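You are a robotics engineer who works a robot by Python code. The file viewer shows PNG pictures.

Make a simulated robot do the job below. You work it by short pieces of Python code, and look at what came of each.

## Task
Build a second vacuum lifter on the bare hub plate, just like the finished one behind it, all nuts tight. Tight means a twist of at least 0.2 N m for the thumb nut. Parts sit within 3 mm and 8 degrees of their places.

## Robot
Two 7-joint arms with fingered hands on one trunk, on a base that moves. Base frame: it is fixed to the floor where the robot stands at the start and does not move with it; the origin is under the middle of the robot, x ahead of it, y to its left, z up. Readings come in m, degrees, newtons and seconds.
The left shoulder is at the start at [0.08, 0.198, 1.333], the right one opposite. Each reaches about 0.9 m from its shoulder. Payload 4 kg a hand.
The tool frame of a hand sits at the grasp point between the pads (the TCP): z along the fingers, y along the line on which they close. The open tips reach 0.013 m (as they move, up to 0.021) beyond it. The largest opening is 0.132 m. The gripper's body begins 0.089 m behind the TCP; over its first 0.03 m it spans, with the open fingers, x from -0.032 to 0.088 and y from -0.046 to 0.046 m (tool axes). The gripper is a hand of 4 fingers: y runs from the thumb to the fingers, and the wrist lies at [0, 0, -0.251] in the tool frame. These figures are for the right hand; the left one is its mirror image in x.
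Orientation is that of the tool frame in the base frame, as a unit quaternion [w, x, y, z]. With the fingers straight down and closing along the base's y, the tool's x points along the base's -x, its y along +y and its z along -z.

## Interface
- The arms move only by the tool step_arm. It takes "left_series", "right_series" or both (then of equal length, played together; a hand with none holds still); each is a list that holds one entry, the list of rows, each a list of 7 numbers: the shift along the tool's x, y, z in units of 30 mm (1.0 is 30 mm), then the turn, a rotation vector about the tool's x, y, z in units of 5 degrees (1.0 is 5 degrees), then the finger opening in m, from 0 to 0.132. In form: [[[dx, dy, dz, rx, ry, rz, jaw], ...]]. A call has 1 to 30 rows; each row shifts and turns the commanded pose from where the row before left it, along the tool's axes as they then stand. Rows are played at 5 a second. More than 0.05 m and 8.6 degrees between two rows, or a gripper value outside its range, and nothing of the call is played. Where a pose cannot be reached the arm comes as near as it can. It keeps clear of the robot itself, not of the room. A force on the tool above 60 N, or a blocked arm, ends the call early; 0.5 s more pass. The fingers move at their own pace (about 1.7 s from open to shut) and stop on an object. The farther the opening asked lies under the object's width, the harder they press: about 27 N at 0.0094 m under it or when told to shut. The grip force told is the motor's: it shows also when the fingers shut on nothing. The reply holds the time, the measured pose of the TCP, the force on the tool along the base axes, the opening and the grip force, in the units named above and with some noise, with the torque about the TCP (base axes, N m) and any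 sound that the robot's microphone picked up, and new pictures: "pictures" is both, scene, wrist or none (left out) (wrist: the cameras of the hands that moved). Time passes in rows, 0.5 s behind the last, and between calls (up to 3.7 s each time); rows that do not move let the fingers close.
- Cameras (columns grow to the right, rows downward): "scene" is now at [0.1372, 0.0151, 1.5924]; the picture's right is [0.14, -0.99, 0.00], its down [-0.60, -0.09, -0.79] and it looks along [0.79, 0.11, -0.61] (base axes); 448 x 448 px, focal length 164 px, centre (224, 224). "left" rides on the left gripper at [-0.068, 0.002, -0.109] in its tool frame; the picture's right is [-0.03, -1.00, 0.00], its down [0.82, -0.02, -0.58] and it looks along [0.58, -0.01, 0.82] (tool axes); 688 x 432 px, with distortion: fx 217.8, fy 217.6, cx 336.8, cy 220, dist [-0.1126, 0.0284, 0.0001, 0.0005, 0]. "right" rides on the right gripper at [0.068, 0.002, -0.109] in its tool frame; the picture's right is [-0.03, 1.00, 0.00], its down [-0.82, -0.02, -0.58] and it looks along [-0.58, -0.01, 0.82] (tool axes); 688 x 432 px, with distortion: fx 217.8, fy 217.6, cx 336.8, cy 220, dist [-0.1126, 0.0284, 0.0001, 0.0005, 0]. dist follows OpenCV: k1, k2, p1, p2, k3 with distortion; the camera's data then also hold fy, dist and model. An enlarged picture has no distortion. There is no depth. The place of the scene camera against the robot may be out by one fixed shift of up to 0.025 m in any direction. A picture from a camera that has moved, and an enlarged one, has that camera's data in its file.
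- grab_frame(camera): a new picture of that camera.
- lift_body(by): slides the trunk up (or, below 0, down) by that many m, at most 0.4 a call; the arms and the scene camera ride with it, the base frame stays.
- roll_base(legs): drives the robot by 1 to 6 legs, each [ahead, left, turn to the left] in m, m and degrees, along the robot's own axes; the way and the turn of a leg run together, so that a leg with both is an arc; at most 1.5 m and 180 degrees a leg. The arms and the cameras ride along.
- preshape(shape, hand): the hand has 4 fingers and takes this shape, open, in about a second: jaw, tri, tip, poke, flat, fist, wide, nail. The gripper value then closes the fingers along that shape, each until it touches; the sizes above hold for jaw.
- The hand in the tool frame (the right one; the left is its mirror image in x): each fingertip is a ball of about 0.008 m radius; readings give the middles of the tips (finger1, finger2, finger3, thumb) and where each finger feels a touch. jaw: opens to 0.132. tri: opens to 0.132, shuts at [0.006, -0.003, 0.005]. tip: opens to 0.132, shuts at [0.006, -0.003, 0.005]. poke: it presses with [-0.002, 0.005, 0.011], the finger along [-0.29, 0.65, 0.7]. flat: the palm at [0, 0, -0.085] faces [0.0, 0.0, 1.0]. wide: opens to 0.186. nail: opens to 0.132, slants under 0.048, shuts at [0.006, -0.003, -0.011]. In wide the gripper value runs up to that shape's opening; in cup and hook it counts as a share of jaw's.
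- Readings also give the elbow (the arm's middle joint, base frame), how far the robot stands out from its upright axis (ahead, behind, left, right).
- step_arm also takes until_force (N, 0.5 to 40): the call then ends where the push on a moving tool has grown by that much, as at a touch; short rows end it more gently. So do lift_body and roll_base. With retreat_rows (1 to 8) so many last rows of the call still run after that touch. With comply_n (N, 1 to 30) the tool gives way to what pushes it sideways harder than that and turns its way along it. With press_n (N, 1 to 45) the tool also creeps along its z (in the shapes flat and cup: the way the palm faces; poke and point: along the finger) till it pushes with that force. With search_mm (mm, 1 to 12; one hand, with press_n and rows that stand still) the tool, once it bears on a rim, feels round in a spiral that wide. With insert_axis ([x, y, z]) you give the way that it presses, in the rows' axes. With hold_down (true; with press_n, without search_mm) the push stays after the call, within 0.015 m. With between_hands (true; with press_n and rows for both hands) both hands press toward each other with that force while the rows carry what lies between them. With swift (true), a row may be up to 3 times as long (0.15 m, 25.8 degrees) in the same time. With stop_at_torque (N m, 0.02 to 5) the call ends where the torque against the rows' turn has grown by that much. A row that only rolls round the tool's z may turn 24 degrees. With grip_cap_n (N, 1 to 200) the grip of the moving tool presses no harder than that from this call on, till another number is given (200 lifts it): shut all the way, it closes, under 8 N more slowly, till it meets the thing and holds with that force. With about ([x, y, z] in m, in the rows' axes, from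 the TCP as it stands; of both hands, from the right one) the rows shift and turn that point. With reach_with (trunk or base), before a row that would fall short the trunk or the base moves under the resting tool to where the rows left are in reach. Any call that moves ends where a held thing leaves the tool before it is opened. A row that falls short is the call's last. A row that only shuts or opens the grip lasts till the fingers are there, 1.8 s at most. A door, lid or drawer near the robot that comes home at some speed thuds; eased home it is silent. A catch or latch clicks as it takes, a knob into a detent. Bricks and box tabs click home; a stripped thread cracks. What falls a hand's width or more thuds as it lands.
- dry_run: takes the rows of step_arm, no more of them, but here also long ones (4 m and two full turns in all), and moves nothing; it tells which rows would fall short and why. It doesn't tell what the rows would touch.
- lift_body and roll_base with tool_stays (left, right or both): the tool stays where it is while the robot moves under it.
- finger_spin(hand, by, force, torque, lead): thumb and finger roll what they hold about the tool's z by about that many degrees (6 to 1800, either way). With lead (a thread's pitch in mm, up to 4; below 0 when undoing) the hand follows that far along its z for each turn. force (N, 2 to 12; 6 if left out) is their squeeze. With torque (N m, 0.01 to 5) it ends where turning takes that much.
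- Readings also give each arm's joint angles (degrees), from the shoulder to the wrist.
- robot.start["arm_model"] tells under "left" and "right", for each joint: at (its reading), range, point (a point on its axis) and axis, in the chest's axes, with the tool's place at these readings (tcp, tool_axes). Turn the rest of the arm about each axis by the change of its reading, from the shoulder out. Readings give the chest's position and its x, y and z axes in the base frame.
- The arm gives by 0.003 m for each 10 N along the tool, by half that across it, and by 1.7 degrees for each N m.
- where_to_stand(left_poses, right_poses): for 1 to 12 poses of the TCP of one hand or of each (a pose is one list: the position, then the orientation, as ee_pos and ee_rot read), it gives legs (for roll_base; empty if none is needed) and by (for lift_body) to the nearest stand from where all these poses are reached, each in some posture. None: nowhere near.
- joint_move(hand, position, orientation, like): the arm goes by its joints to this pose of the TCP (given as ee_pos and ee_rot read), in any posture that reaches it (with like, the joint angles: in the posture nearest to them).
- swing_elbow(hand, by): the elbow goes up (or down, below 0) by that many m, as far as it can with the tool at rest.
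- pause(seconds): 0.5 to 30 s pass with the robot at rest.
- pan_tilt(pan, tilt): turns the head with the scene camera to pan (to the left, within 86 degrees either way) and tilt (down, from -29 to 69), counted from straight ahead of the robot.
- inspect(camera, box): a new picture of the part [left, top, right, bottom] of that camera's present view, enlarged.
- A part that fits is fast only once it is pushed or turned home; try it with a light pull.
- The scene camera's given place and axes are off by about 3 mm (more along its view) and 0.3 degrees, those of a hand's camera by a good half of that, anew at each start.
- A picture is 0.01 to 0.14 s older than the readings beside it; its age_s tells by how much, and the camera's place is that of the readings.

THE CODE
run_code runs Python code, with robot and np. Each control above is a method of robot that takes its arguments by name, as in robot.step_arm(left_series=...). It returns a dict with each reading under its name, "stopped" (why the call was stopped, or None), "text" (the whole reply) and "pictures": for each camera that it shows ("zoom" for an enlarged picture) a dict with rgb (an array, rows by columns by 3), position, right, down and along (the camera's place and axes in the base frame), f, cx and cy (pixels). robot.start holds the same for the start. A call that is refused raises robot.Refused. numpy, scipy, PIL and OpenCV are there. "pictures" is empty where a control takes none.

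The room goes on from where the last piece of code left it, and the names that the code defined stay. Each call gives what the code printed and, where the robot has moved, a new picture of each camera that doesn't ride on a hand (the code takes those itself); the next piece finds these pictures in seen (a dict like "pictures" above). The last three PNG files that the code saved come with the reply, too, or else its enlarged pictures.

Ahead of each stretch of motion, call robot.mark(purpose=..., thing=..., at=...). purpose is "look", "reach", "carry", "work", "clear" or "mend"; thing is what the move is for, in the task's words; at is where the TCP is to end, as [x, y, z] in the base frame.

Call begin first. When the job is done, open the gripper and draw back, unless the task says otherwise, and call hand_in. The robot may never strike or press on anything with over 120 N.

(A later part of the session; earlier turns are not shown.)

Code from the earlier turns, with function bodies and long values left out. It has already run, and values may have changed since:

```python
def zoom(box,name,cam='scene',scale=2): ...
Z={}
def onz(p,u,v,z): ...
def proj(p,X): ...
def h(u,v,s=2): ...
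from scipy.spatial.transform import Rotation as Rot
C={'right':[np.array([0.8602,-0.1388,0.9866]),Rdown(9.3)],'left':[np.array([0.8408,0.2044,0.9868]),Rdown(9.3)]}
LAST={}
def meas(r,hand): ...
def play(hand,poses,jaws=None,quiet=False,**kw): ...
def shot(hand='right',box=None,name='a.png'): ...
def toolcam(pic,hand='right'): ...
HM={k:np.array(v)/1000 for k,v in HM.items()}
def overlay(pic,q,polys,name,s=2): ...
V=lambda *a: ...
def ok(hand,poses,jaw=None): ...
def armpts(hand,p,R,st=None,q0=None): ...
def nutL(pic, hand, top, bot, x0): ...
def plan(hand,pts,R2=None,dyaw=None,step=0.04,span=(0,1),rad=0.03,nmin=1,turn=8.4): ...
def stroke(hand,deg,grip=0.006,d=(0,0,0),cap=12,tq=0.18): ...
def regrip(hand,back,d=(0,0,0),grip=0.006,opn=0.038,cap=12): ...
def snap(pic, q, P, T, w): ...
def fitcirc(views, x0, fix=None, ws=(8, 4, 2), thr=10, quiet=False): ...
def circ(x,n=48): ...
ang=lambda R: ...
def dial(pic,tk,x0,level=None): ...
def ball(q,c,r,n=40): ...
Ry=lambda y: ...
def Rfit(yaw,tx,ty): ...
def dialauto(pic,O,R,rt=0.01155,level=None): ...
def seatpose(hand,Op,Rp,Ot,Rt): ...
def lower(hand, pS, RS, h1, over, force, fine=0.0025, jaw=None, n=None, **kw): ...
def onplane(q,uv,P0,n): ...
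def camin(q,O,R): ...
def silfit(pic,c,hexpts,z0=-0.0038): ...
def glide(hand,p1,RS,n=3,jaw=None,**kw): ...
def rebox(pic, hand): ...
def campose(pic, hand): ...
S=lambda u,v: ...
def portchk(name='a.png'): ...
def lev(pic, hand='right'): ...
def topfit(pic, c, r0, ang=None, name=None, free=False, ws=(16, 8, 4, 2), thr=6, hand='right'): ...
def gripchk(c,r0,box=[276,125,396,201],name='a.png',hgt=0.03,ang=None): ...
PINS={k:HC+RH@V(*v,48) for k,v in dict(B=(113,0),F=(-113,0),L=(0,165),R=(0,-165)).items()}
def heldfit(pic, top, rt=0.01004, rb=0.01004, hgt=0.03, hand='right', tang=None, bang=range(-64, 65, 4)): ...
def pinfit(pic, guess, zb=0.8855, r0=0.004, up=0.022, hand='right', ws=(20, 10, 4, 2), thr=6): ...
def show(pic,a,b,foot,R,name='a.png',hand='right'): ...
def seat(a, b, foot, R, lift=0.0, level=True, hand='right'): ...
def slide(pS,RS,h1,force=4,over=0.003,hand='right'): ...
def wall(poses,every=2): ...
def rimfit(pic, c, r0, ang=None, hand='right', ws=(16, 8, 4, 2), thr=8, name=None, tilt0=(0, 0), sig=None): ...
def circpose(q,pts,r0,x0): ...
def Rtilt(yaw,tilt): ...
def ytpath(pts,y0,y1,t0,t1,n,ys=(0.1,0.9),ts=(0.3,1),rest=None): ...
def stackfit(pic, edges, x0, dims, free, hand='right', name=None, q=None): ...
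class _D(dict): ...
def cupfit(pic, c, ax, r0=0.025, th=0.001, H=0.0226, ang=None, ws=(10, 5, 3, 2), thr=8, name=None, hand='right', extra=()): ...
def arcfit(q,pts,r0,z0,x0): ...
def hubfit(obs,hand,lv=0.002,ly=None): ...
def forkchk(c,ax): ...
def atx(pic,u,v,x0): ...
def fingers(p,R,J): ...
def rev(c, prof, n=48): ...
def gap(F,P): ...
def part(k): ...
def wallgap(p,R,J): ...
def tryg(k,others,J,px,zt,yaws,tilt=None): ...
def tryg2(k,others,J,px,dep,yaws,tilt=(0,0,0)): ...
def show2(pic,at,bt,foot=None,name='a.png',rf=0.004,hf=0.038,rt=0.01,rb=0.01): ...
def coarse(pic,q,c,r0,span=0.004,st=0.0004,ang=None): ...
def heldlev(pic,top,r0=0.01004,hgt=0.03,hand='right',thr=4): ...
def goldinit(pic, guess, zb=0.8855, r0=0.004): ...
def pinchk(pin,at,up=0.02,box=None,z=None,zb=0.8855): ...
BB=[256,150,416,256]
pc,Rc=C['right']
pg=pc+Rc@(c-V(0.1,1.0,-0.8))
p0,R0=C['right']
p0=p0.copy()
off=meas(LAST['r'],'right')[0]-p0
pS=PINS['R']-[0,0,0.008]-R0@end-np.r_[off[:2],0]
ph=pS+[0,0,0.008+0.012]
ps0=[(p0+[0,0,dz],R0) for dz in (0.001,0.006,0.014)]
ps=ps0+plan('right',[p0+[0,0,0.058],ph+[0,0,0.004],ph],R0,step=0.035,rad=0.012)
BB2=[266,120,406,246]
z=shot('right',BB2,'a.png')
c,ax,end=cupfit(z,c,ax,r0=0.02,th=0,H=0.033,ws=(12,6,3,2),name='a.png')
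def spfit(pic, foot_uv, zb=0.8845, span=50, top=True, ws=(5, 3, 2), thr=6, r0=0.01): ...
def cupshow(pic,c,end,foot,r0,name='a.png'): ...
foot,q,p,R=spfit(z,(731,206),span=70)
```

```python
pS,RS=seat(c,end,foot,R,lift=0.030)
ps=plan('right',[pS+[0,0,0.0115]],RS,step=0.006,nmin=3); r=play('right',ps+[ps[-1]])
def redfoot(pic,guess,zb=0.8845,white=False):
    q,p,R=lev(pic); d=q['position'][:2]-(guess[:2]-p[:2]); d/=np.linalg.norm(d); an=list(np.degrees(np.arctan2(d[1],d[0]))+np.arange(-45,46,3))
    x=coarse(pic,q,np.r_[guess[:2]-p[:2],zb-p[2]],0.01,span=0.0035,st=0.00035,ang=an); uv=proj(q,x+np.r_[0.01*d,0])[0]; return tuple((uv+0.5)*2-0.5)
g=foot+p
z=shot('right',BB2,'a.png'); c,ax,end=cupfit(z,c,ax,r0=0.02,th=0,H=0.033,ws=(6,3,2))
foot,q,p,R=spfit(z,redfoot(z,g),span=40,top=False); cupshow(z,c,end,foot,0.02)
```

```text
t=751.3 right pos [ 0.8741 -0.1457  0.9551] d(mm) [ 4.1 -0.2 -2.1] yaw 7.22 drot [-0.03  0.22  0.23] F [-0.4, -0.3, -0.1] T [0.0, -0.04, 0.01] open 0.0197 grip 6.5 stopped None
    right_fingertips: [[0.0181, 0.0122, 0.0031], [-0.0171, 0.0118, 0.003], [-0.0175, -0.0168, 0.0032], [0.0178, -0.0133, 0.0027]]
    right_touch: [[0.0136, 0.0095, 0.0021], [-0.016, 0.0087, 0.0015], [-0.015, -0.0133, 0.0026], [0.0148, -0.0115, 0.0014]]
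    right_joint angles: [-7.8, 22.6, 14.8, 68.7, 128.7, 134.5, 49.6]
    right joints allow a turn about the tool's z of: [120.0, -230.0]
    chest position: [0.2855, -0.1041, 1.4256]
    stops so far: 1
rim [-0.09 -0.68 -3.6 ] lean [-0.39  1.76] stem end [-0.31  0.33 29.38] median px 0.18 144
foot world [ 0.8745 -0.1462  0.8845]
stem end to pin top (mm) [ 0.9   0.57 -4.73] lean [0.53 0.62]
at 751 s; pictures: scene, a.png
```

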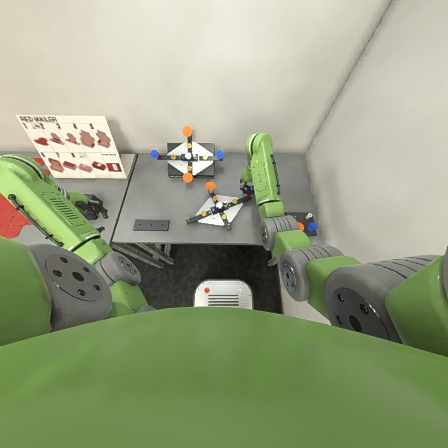

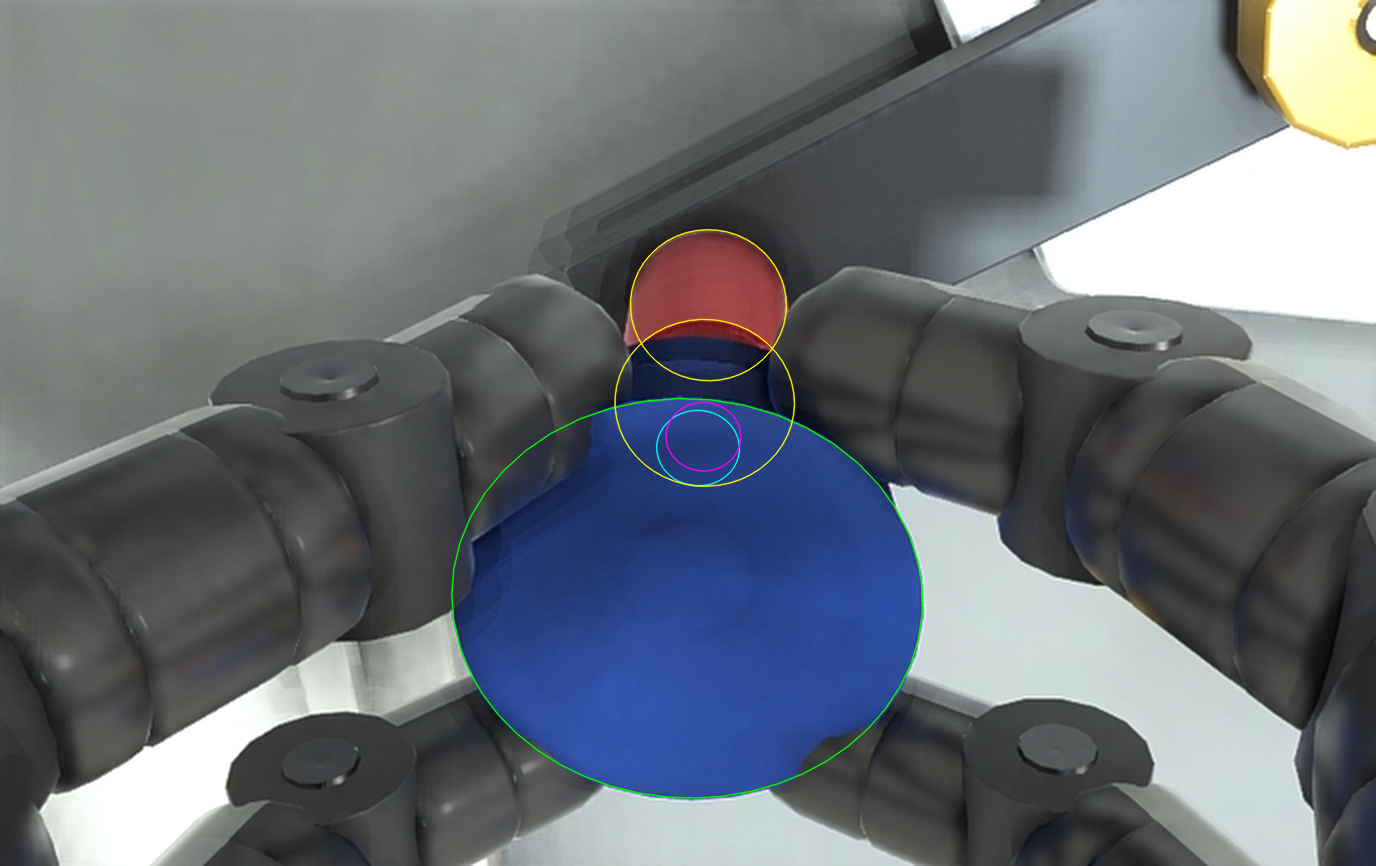

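```python
pc,Rc=C['right']; d=foot+[0,0,0.030]-R@end; d[:2]*=0.8; pS=pc+d
r=slide(pS,Rc,0.0105,force=6,over=0.004)
z=shot('right',BB2,'a.png'); c_,ax_,end_=cupfit(z,c,ax,r0=0.02,th=0,H=0.033,ws=(12,6,3,2),name='a.png'); q,p,R=lev(z); print('stem end world',p+R@end_)
```

```text
t=753.0 right pos [ 0.8755 -0.1449  0.9495] d(mm) [4.8 0.2 9.5] yaw 7.11 drot [-0.03  0.22  0.12] F [0.3, -0.7, -0.7] T [-0.02, 0.0, 0.01] open 0.014 grip 9.1 stopped stopped in row 6 (right hand): the force on the tool changed by as much as was asked; the commanded pose now lies on the row's line, as far along as the tool got
    right_fingertips: [[0.0179, 0.0035, 0.0011], [-0.0177, 0.006, 0.0015], [-0.0177, -0.0076, 0.0007], [0.0177, -0.0088, 0.0012]]
    right_joint angles: [-7.8, 23.3, 13.8, 68.0, 129.8, 132.8, 50.8]
    right joints allow a turn about the tool's z of: [120.0, -230.0]
    chest position: [0.2857, -0.1038, 1.4256]
    stops so far: 1
    stopped in row 6 (right hand): the force on the tool changed by as much as was asked; the commanded pose now lies on the row's line, as far along as the tool got
went down 5.6 of 12.7
rim [  7.99  -1.91 -24.81] lean [-29.38  28.15] stem end [-7.55 12.97  0.21] median px 0.51 69
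stem end world [ 0.8812 -0.1328  0.9502]
at 753 s; pictures: scene, a.png
```

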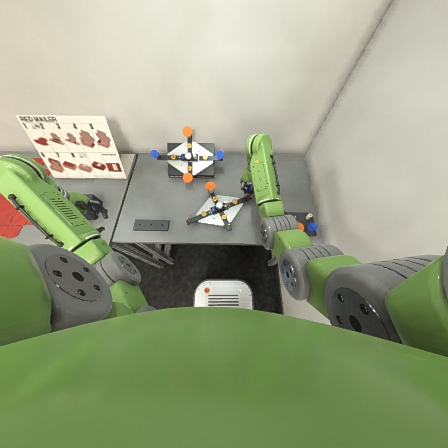

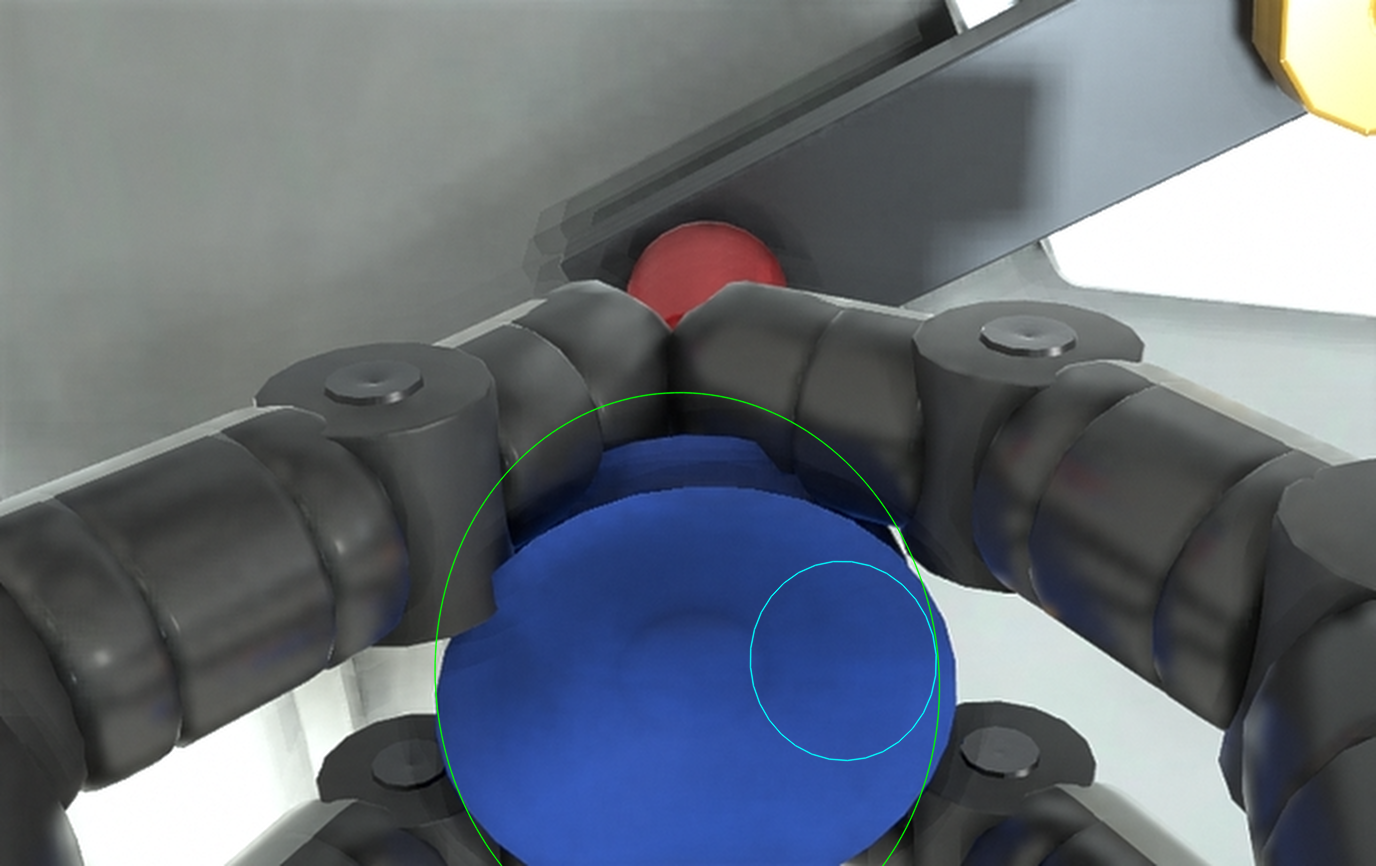

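```python
Z['B5']=shot('right',None,'b.png'); BB3=[266,160,416,280]; z=shot('right',BB3,'a.png')
best=None; q=toolcam(z)
for zz in (-12,-15,-18,-21):
    c0=coarse(z,q,V(0,0,zz),0.02,span=0.006,st=0.0008)
    c_,ax_,end_=cupfit(z,c0,np.array([0,0,1.]),r0=0.02,th=0,H=0.033,ws=(10,6,3,2),name='a.png' if zz==-15 else None)
```

```text
rim [ -0.05   0.34 -18.38] lean [ 0.76 -4.3 ] stem end [ 0.38 -2.13 14.52] median px 0.22 173
rim [ -0.05   0.34 -18.39] lean [ 0.76 -4.3 ] stem end [ 0.39 -2.13 14.52] median px 0.22 173
rim [ -0.05   0.34 -18.39] lean [ 0.76 -4.3 ] stem end [ 0.39 -2.13 14.51] median px 0.24 173
rim [  1.63   0.04 -19.13] lean [-2.45 -2.87] stem end [ 0.22 -1.61 13.8 ] median px 0.41 139
at 753 s; pictures: b.png, a.png
```

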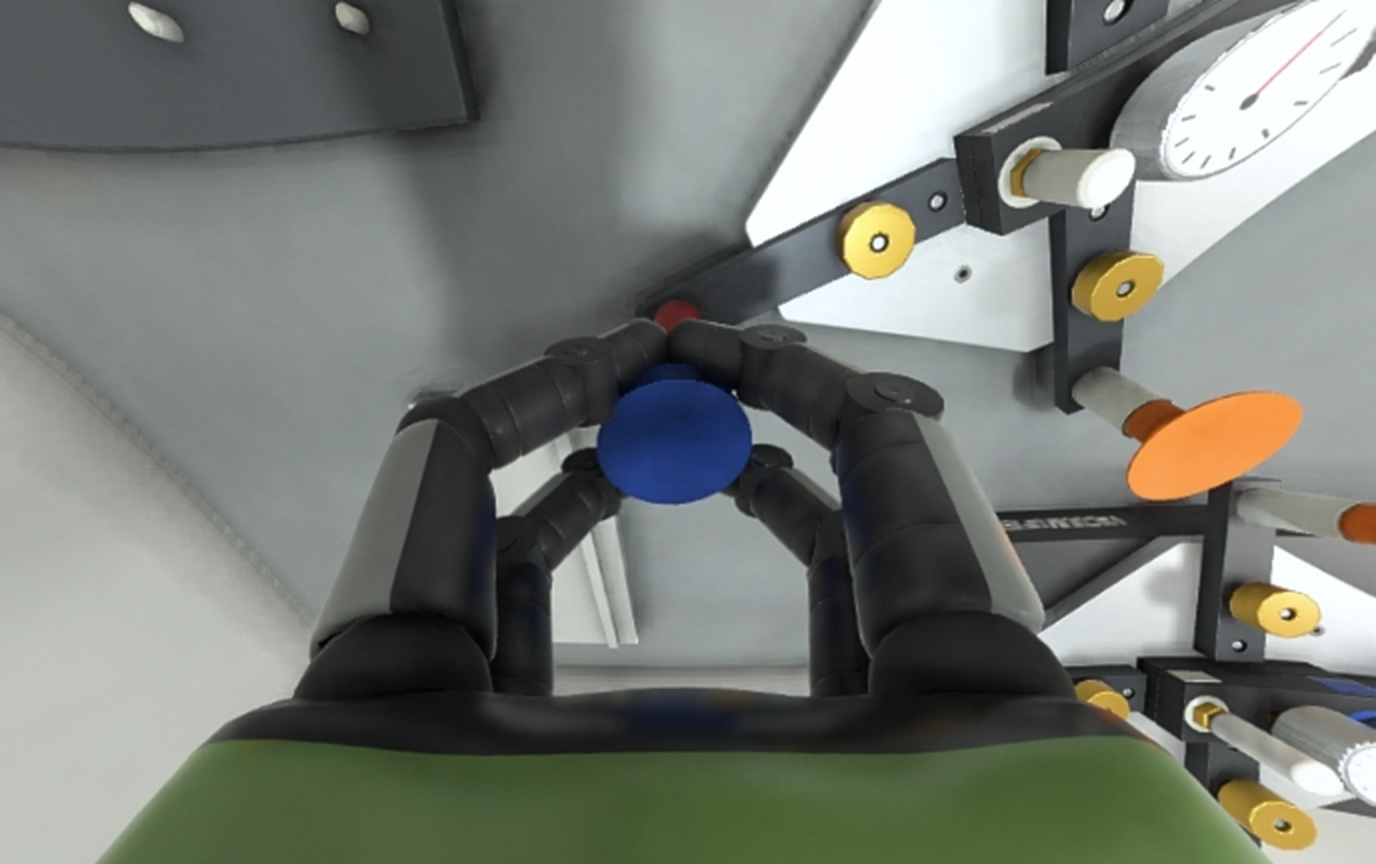

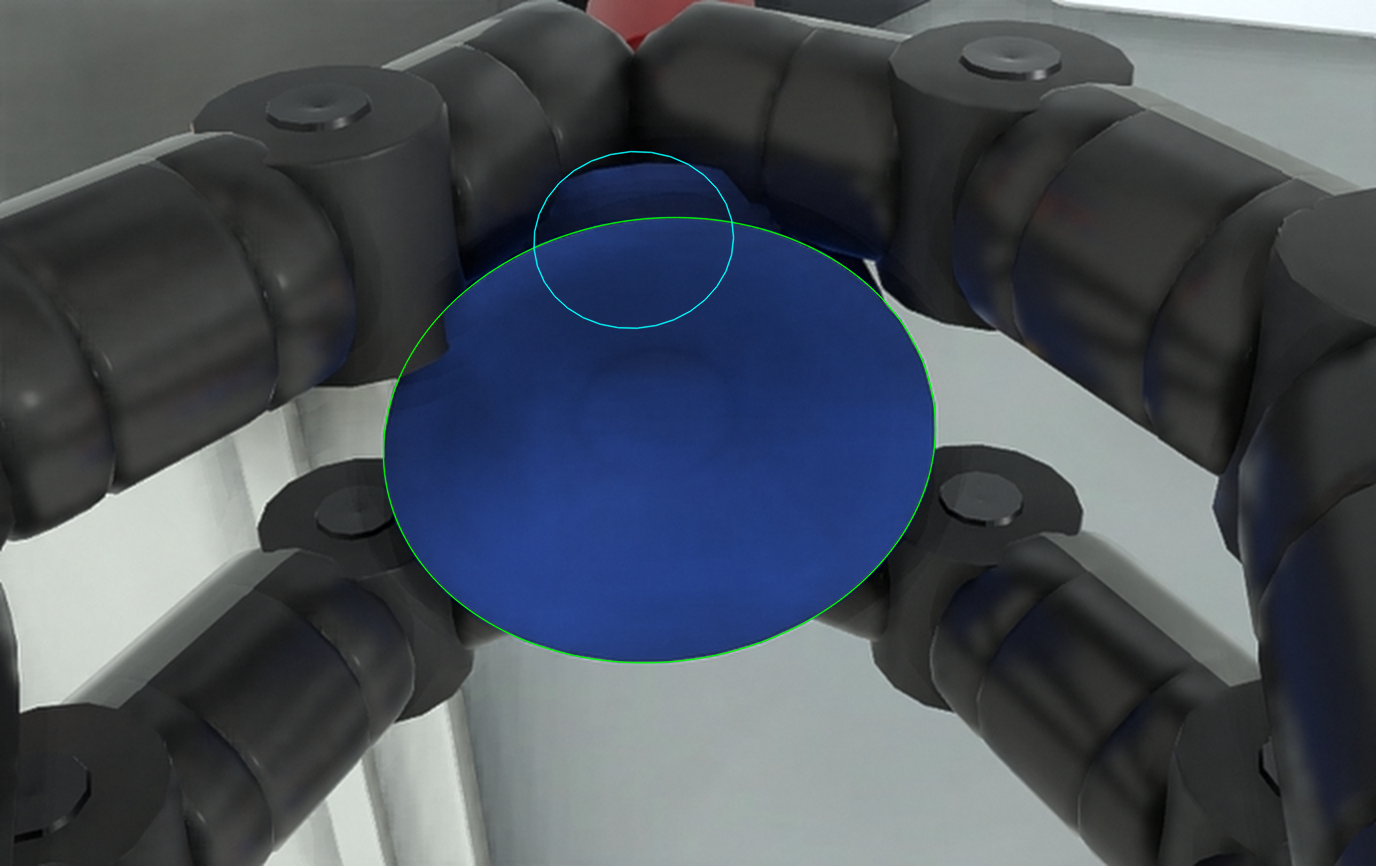

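```python
c,ax,end=cupfit(z,V(-0.05,0.34,-18.38),np.array([0.013,-0.075,1.]),r0=0.02,th=0,H=0.033,ws=(4,3,2))
y=Z['B5y']=shot('right',[300,70,520,210],'b.png'); y2=Z['B5x']=shot('right',[300,130,380,180],'a.png')
```

```text
rim [ -0.05   0.34 -18.39] lean [ 0.77 -4.3 ] stem end [ 0.39 -2.13 14.51] median px 0.24 173
at 753 s; pictures: b.png, a.png
```

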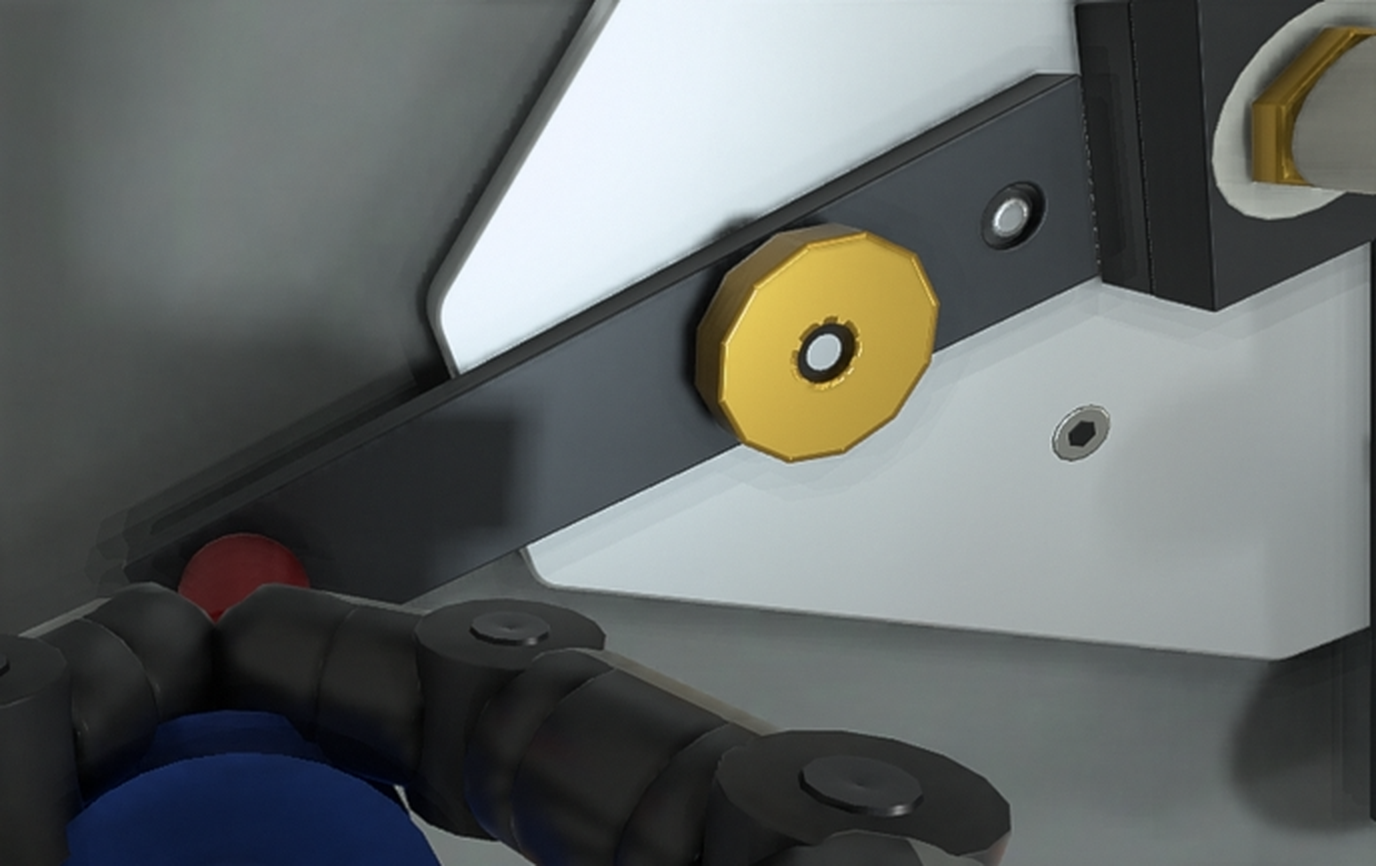

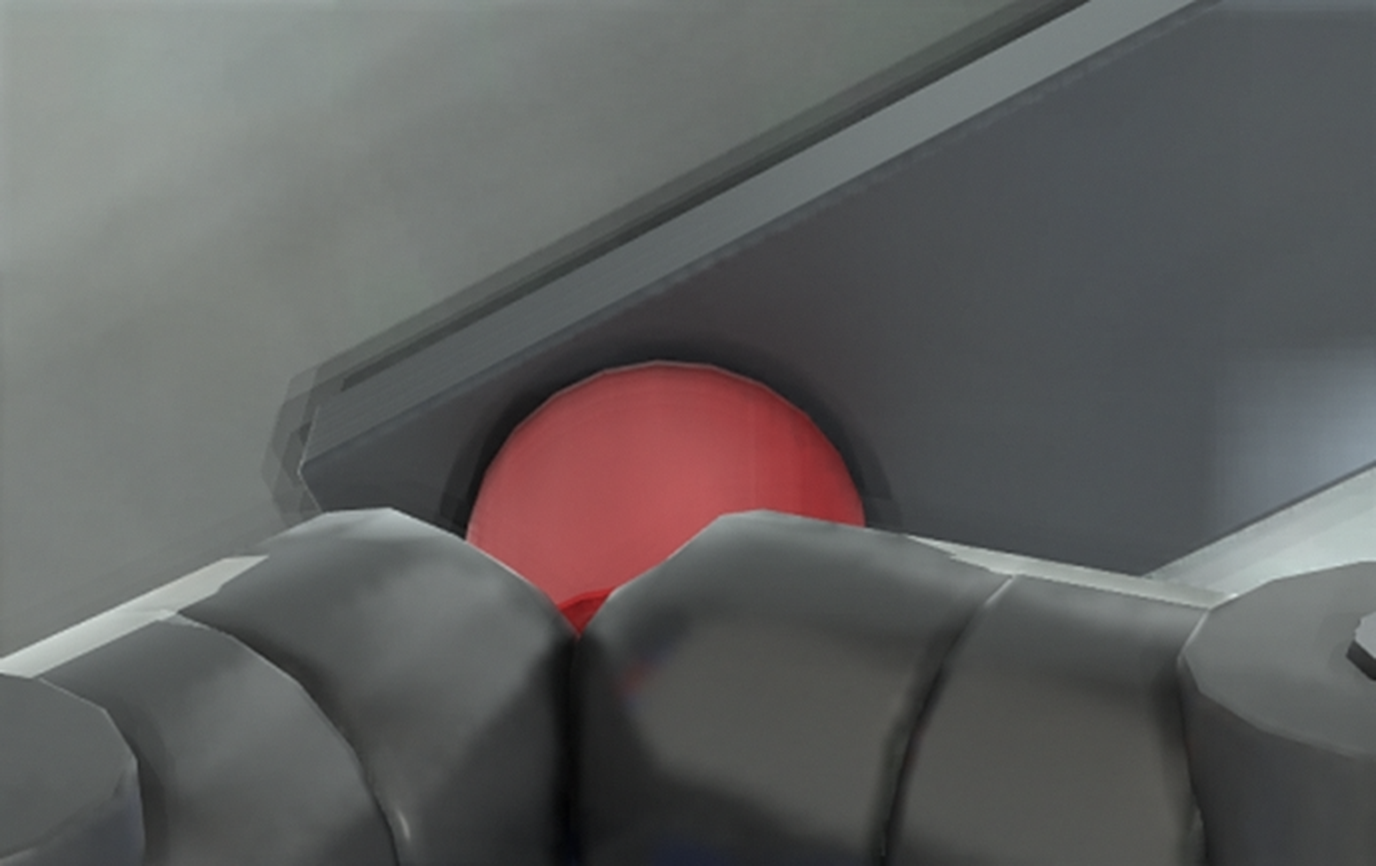

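```python
b5=Z['B5']; O,Rh=hubfit([(y,HM['sR'],823,352),(y,HM['pR'],1011,215),(y,HM['scrB'],1081,433),(b5,HM['sB'],1125,288),(b5,HM['pF'],1116,10)],'right')
qh=camin(toolcam(y2),O,Rh); pts=[(470,520),(490,465),(520,420),(570,383),(615,367),(660,360),(720,367),(770,386),(812,420),(845,465),(863,510)]
ft,e=arcfit(qh,pts,0.01,0.010,[0,-0.165]); print('spacer foot in hub',ft*1000,e,'in tool',(O+Rh@ft)*1000)
print('stem end in hub',Rh.T@(end-O)*1000,'axis',Rh.T@ax); print('pin top in tool',(O+Rh@(ft+[0,0,0.038]))*1000, campose(y2,'right')[0])
```

```text
hub world [ 0.7837 -0.0087  0.8748] yaw,tilt [33.28 -0.02  0.02] rms 0.58
spacer foot in hub [  -0.4384 -164.6691   10.    ] 0.07981641437668566 in tool [ 1.8292  1.6724 65.8121]
stem end in hub [  -0.5173 -167.5758   61.3785] axis [-0.0515 -0.0834 -0.9952]
pin top in tool [ 1.6688  0.8108 27.8222] [ 0.8753 -0.1466  0.9507]
at 753 s; pictures: none, as the robot has not moved
```

```python
pinH=ft+[0,0,0.038]; p,R=campose(y2,'right'); pc,Rc=C['right']; pc=np.r_[pc[:2],pc[2]]
dR=Rot.from_rotvec(np.cross(ax,-Rh[:,2])).as_matrix(); p1=pc+R@(O+Rh@(pinH+[0,0,0.0025])-dR@end); R1=Rc@dR; print((p1-pc)*1000)
robot.mark(purpose='mend',thing='blue bellows cup, loose in the fingers, onto the pin of the right long arm',at=[float(x) for x in p+(p1-pc)-[0,0,0.0105]])
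ps=plan('right',[p1],R1,step=0.005,nmin=4); r=play('right',ps+[ps[-1]]*2)
def hubauto(pic,O,Rh,keys):
    # marks that are small round bright or dark spots: refine each by the edge of its circle
    q=camin(toolcam(pic),O,Rh); obs=[]
    for k,rr in keys:
        c0=coarse(pic,q,HM[k],rr,span=0.003,st=0.0003); x=fitcirc([(pic,q,None)],np.r_[c0,rr],fix={2:1e-7},ws=(3,2),thr=5,quiet=True)
        uv=proj(q,x[:3])[0]; obs.append((pic,HM[k],*((uv+0.5)*2-0.5)))
    return obs
z=shot('right',BB3,'c.png'); c,ax,end=cupfit(z,c,ax,r0=0.02,th=0,H=0.033,ws=(8,4,2),name='c.png')
y=shot('right',[300,70,520,210],'b.png'); y2=shot('right',[300,130,380,180],'a.png')
```

```text
[ -1.4922   1.043  -10.7051]
t=754.5 right pos [ 0.8734 -0.1439  0.938 ] d(mm) [ 4.2  0.1 -0.8] yaw 7.02 drot [-0.15  0.28  0.03] F [-0.5, 0.6, 0.0] T [0.01, -0.01, -0.01] open 0.0141 grip 0.0 stopped stopped in row 6 (right hand): the held thing left the tool; the commanded pose is now the measured one
    right_mean force: [0.56, 0.04, -0.12]
    right_fingertips: [[0.0181, 0.0141, 0.0046], [-0.0179, 0.0134, 0.0053], [-0.0171, -0.0139, 0.0047], [0.0183, -0.0147, 0.0048]]
    right_joint angles: [-5.3, 22.1, 12.3, 69.8, 137.6, 129.2, 52.1]
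    right joints allow a turn about the tool's z of: [120.0, -230.0]
    chest position: [0.2857, -0.1039, 1.4256]
    stops so far: 1
    stopped in row 6 (right hand): the held thing left the tool; the commanded pose is now the measured one
rim [  7.46   3.08 -27.74] lean [10.   -6.22] stem end [13.18 -0.48  4.56] median px 0.39 75
at 755 s; pictures: scene, c.png, b.png, a.png
```

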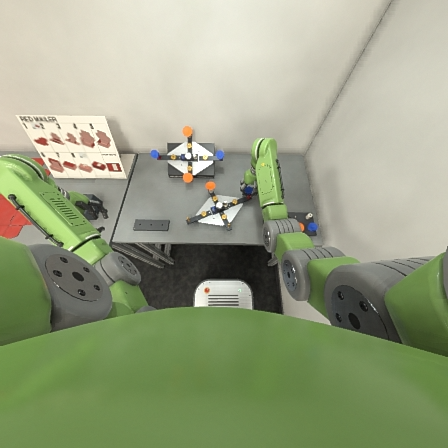

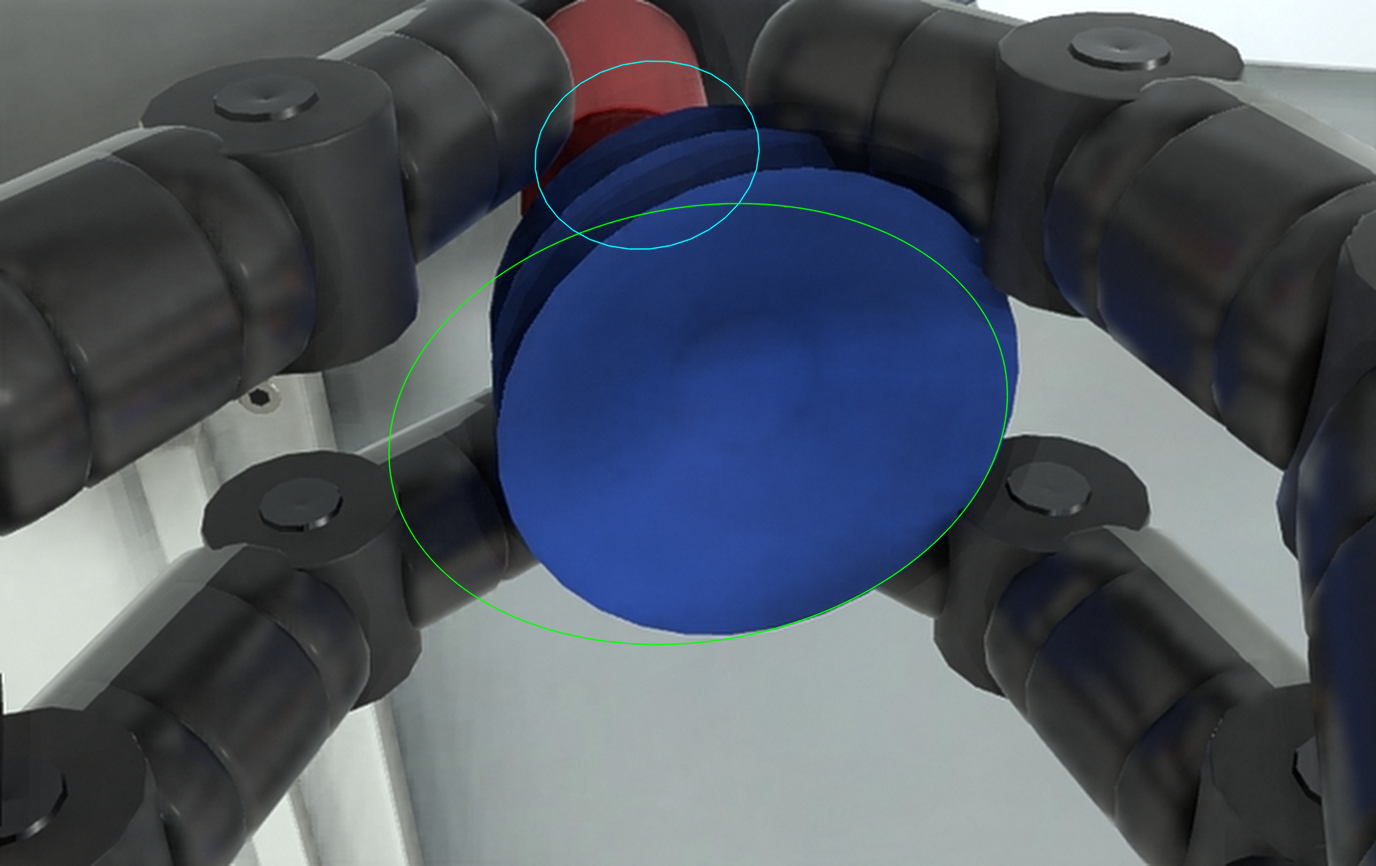

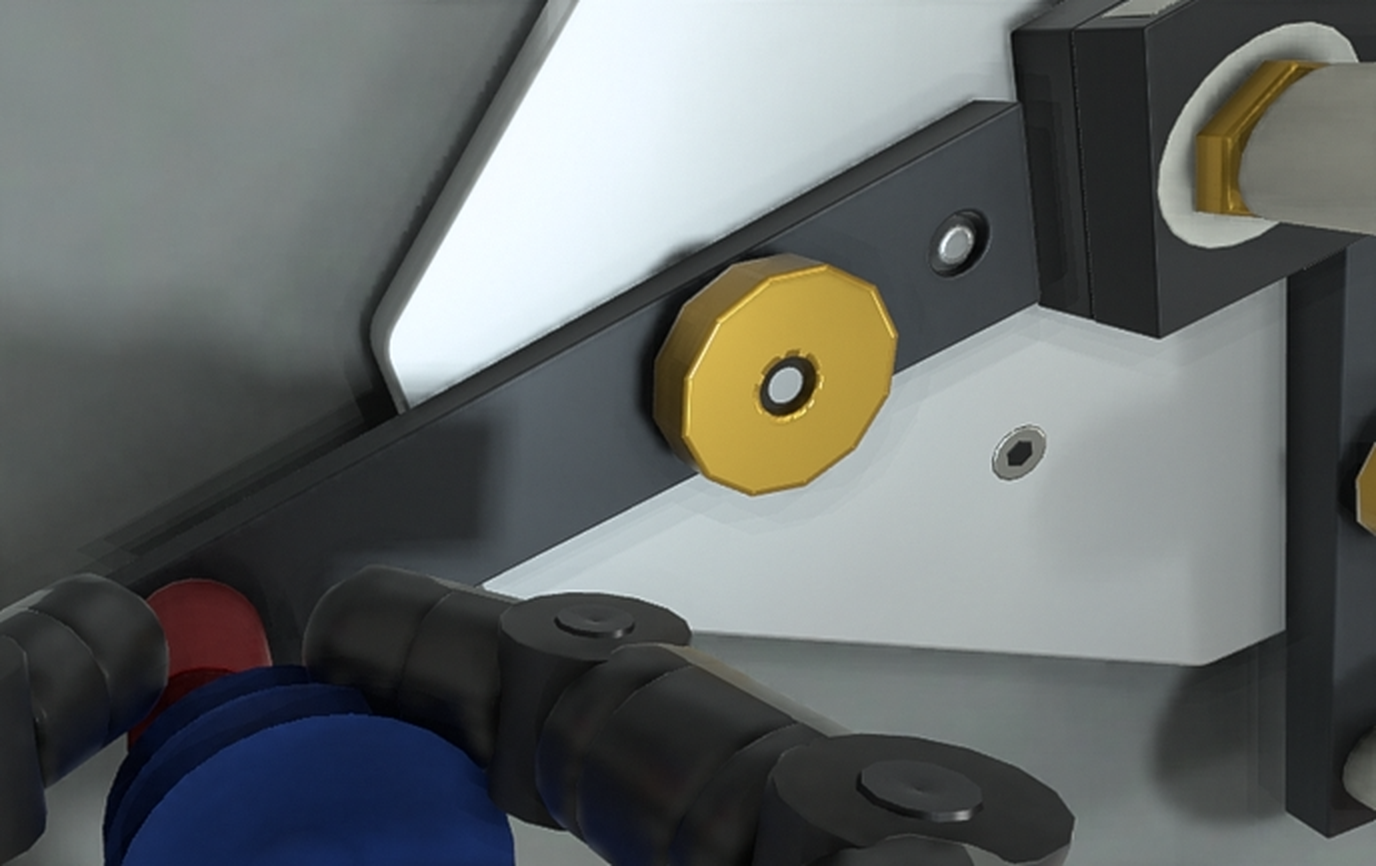

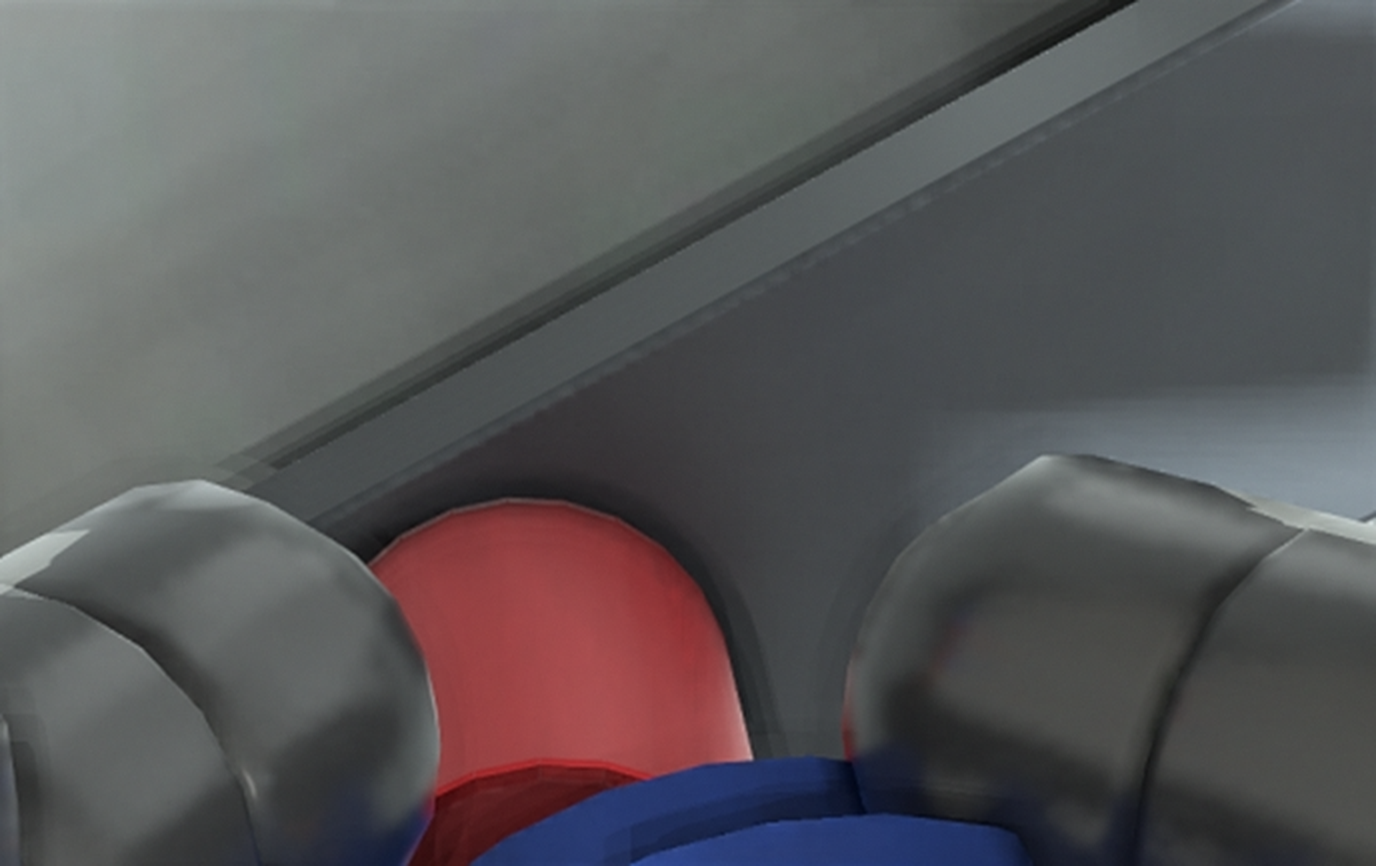

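```python
q=toolcam(z); pts=np.array([(497,430),(515,355),(570,275),(650,210),(740,175),(810,167),(890,185),(960,230),(1017,350),(1000,440),(950,535),(880,588),(800,624),(720,635),(640,622),(570,585),(520,525)],float)
x,e=circpose(q,pts,0.02,np.r_[V(3,6,-15),0.05,-0.3]); print(x*1000,e)
c,ax,end=cupfit(z,x[:3],Rot.from_rotvec([-x[4],x[3],0]).as_matrix()[:,2],r0=0.02,th=0,H=0.033,ws=(4,3,2),name='c.png')
O,Rh=hubfit([(y,HM['sR'],785,384),(y,HM['pR'],957,242),(y,HM['scrB'],1019,452)],'right')
qh=camin(toolcam(y2),O,Rh); ft,e=arcfit(qh,[(372,563),(410,530),(460,507),(510,498),(570,502),(620,520),(670,552),(705,600),(725,645)],0.01,0.010,[0,-0.165]); print('foot',ft*1000,e)
print('stem end in hub',Rh.T@(end-O)*1000,'axis',Rh.T@ax,'pin top in tool',(O+Rh@(ft+[0,0,0.038]))*1000,'down in tool',-Rh[:,2])
Z['B6']=shot('right',None,'b.png'); Z['S2']=zoom([225,165,275,215],'a.png')
```

```text
[   0.0324    8.1402  -13.5387  -71.1138 -215.1354] 0.9413479287005827
rim [  0.93   8.05 -14.8 ] lean [ -2.52 -13.44] stem end [-0.51  0.38 17.26] median px 0.21 175
hub world [ 0.7839 -0.007   0.8739] yaw,tilt [33.26 -0.03  0.02] rms 0.62
foot [  -0.4169 -165.391    10.    ] 0.10592015180592093
stem end in hub [  -0.0174 -162.2337   48.6177] axis [-0.024  -0.1709 -0.985 ] pin top in tool [-1.5446 -2.6615 17.6818] down in tool [ 0.0109 -0.0699  0.9975]
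at 755 s; pictures: c.png, b.png, a.png
```

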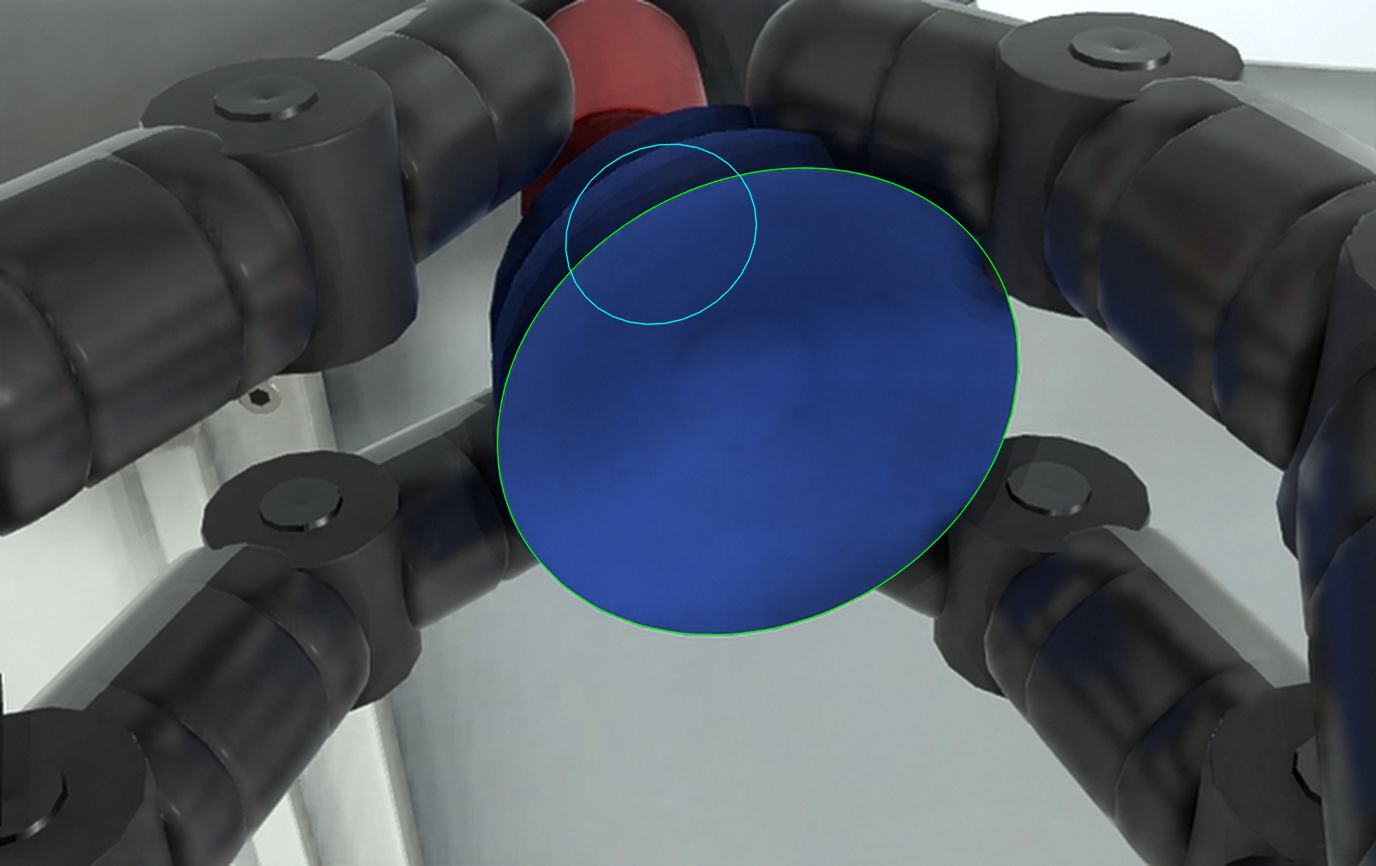

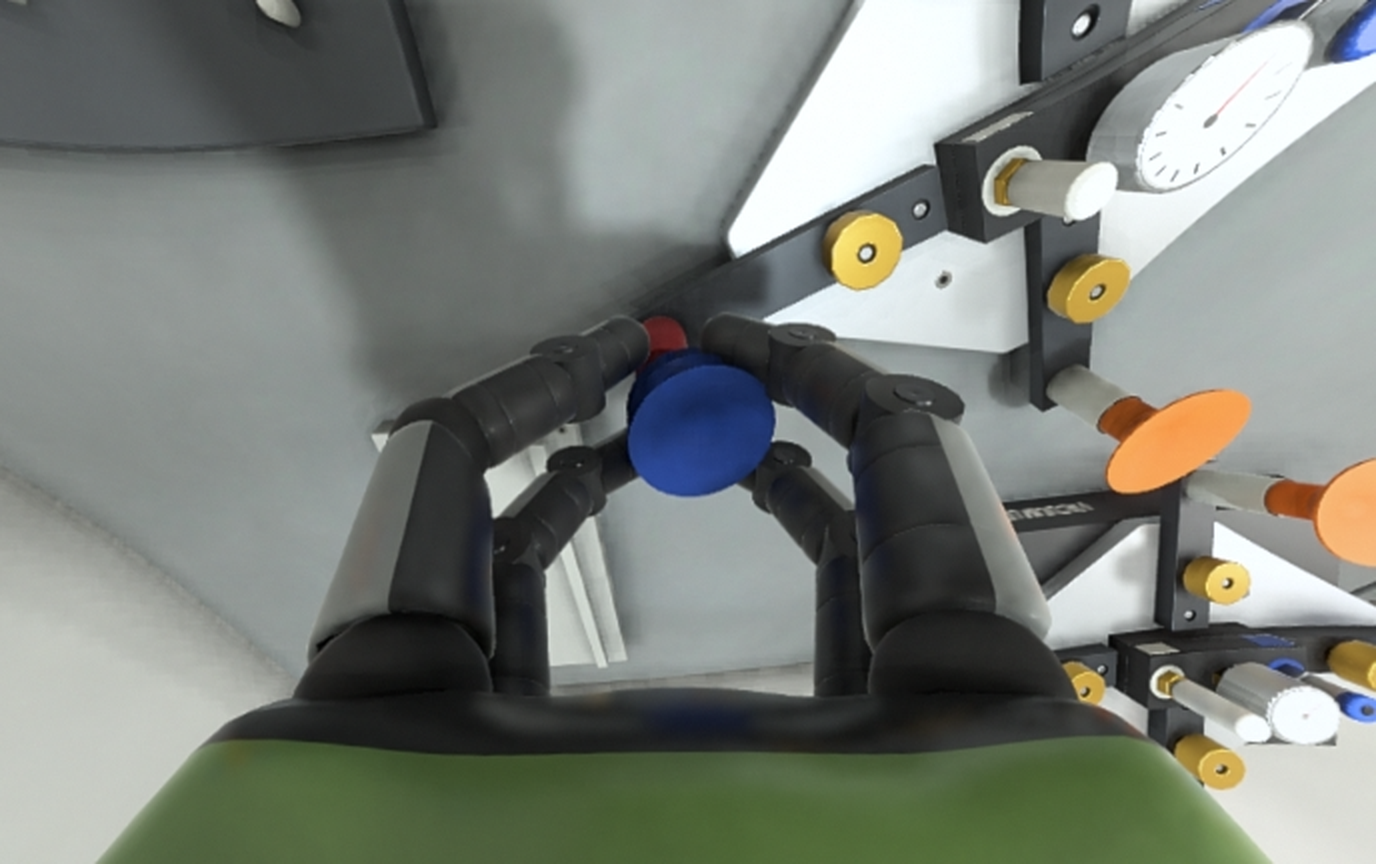

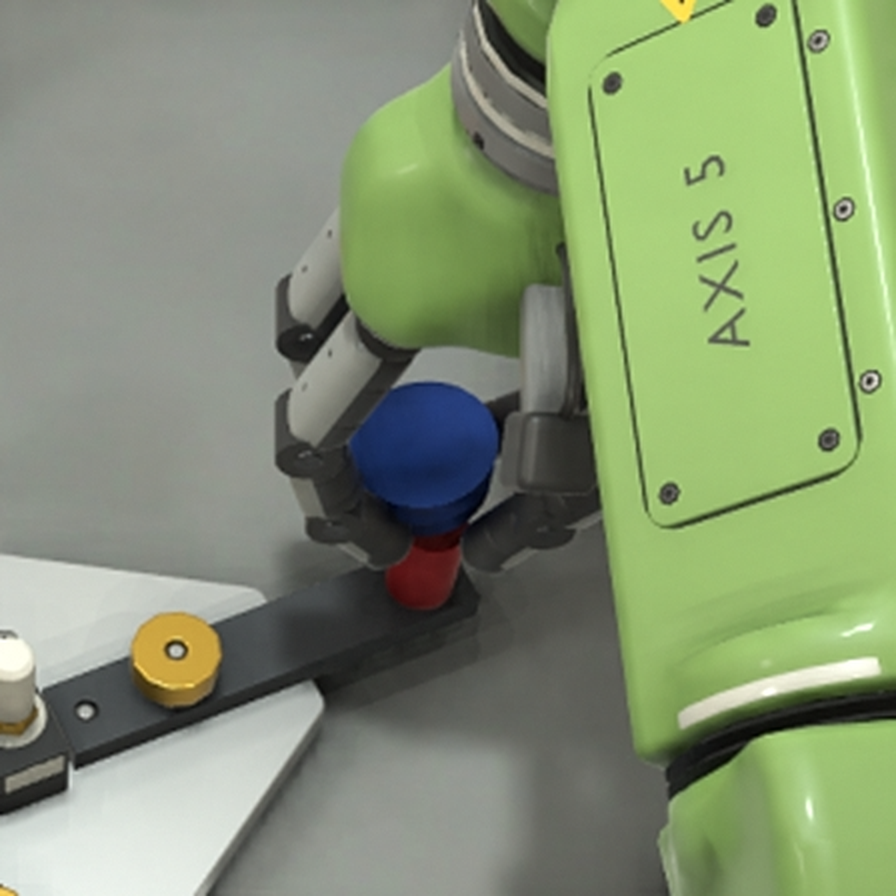

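```python
C['right']=list(meas(LAST['r'],'right')); pc,Rc=C['right']
r=play('right',[(pc+[0,0,dz],Rc) for dz in (0.001,0.002,0.003,0.003,0.003)],[0.009,0.005,0.0,0.0,0.0],grip_cap_n=5)
def cradle(r0=0.02,th=0,H=0.033,box=BB3,name='c.png',zs=(-12,-16,-20)):
    z=shot('right',box,name); q=toolcam(z); best=None
    for zz in zs:
        c0=coarse(z,q,V(0,0,zz),r0,span=0.008,st=0.001)
        import io,contextlib; f=io.StringIO()
        with contextlib.redirect_stdout(f): o=cupfit(z,c0,np.array([0,0,1.]),r0=r0,th=th,H=H,ws=(14,10,6,3,2))
        w=f.getvalue().split(); sc=float(w[-2])-int(w[-1])*0.01
        if best is None or sc<best[0]: best=(sc,o)
    return (z,)+cupfit(z,best[1][0],best[1][1],r0=r0,th=th,H=H,ws=(3,2),name=name)
z,c,ax,end=cradle()
y=shot('right',[300,70,520,210],'b.png'); y2=shot('right',[300,130,380,180],'a.png')
```

```text
t=756.0 right pos [ 0.8727 -0.143   0.9423] d(mm) [-0.7  0.9  1.3] yaw 7.02 drot [-0.12 -0.01 -0.01] F [-0.6, -0.4, 1.0] T [0.03, -0.02, 0.0] open 0.0015 grip 5.2 stopped None
    right_mean force: [-0.11, -0.06, 0.0]
    right_fingertips: [[0.0178, 0.0047, 0.0039], [-0.018, 0.006, 0.0044], [-0.0179, -0.0055, 0.0046], [0.0174, -0.0065, 0.0038]]
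    right_joint angles: [-5.5, 22.1, 12.7, 69.9, 137.1, 129.9, 51.7]
    right joints allow a turn about the tool's z of: [120.0, -230.0]
    chest position: [0.2857, -0.1039, 1.4256]
    stops so far: 1
rim [ -0.62   1.87 -15.77] lean [ 2.88 -1.86] stem end [ 1.04  0.8  17.17] median px 0.19 169
at 756 s; pictures: scene, c.png, b.png, a.png
```

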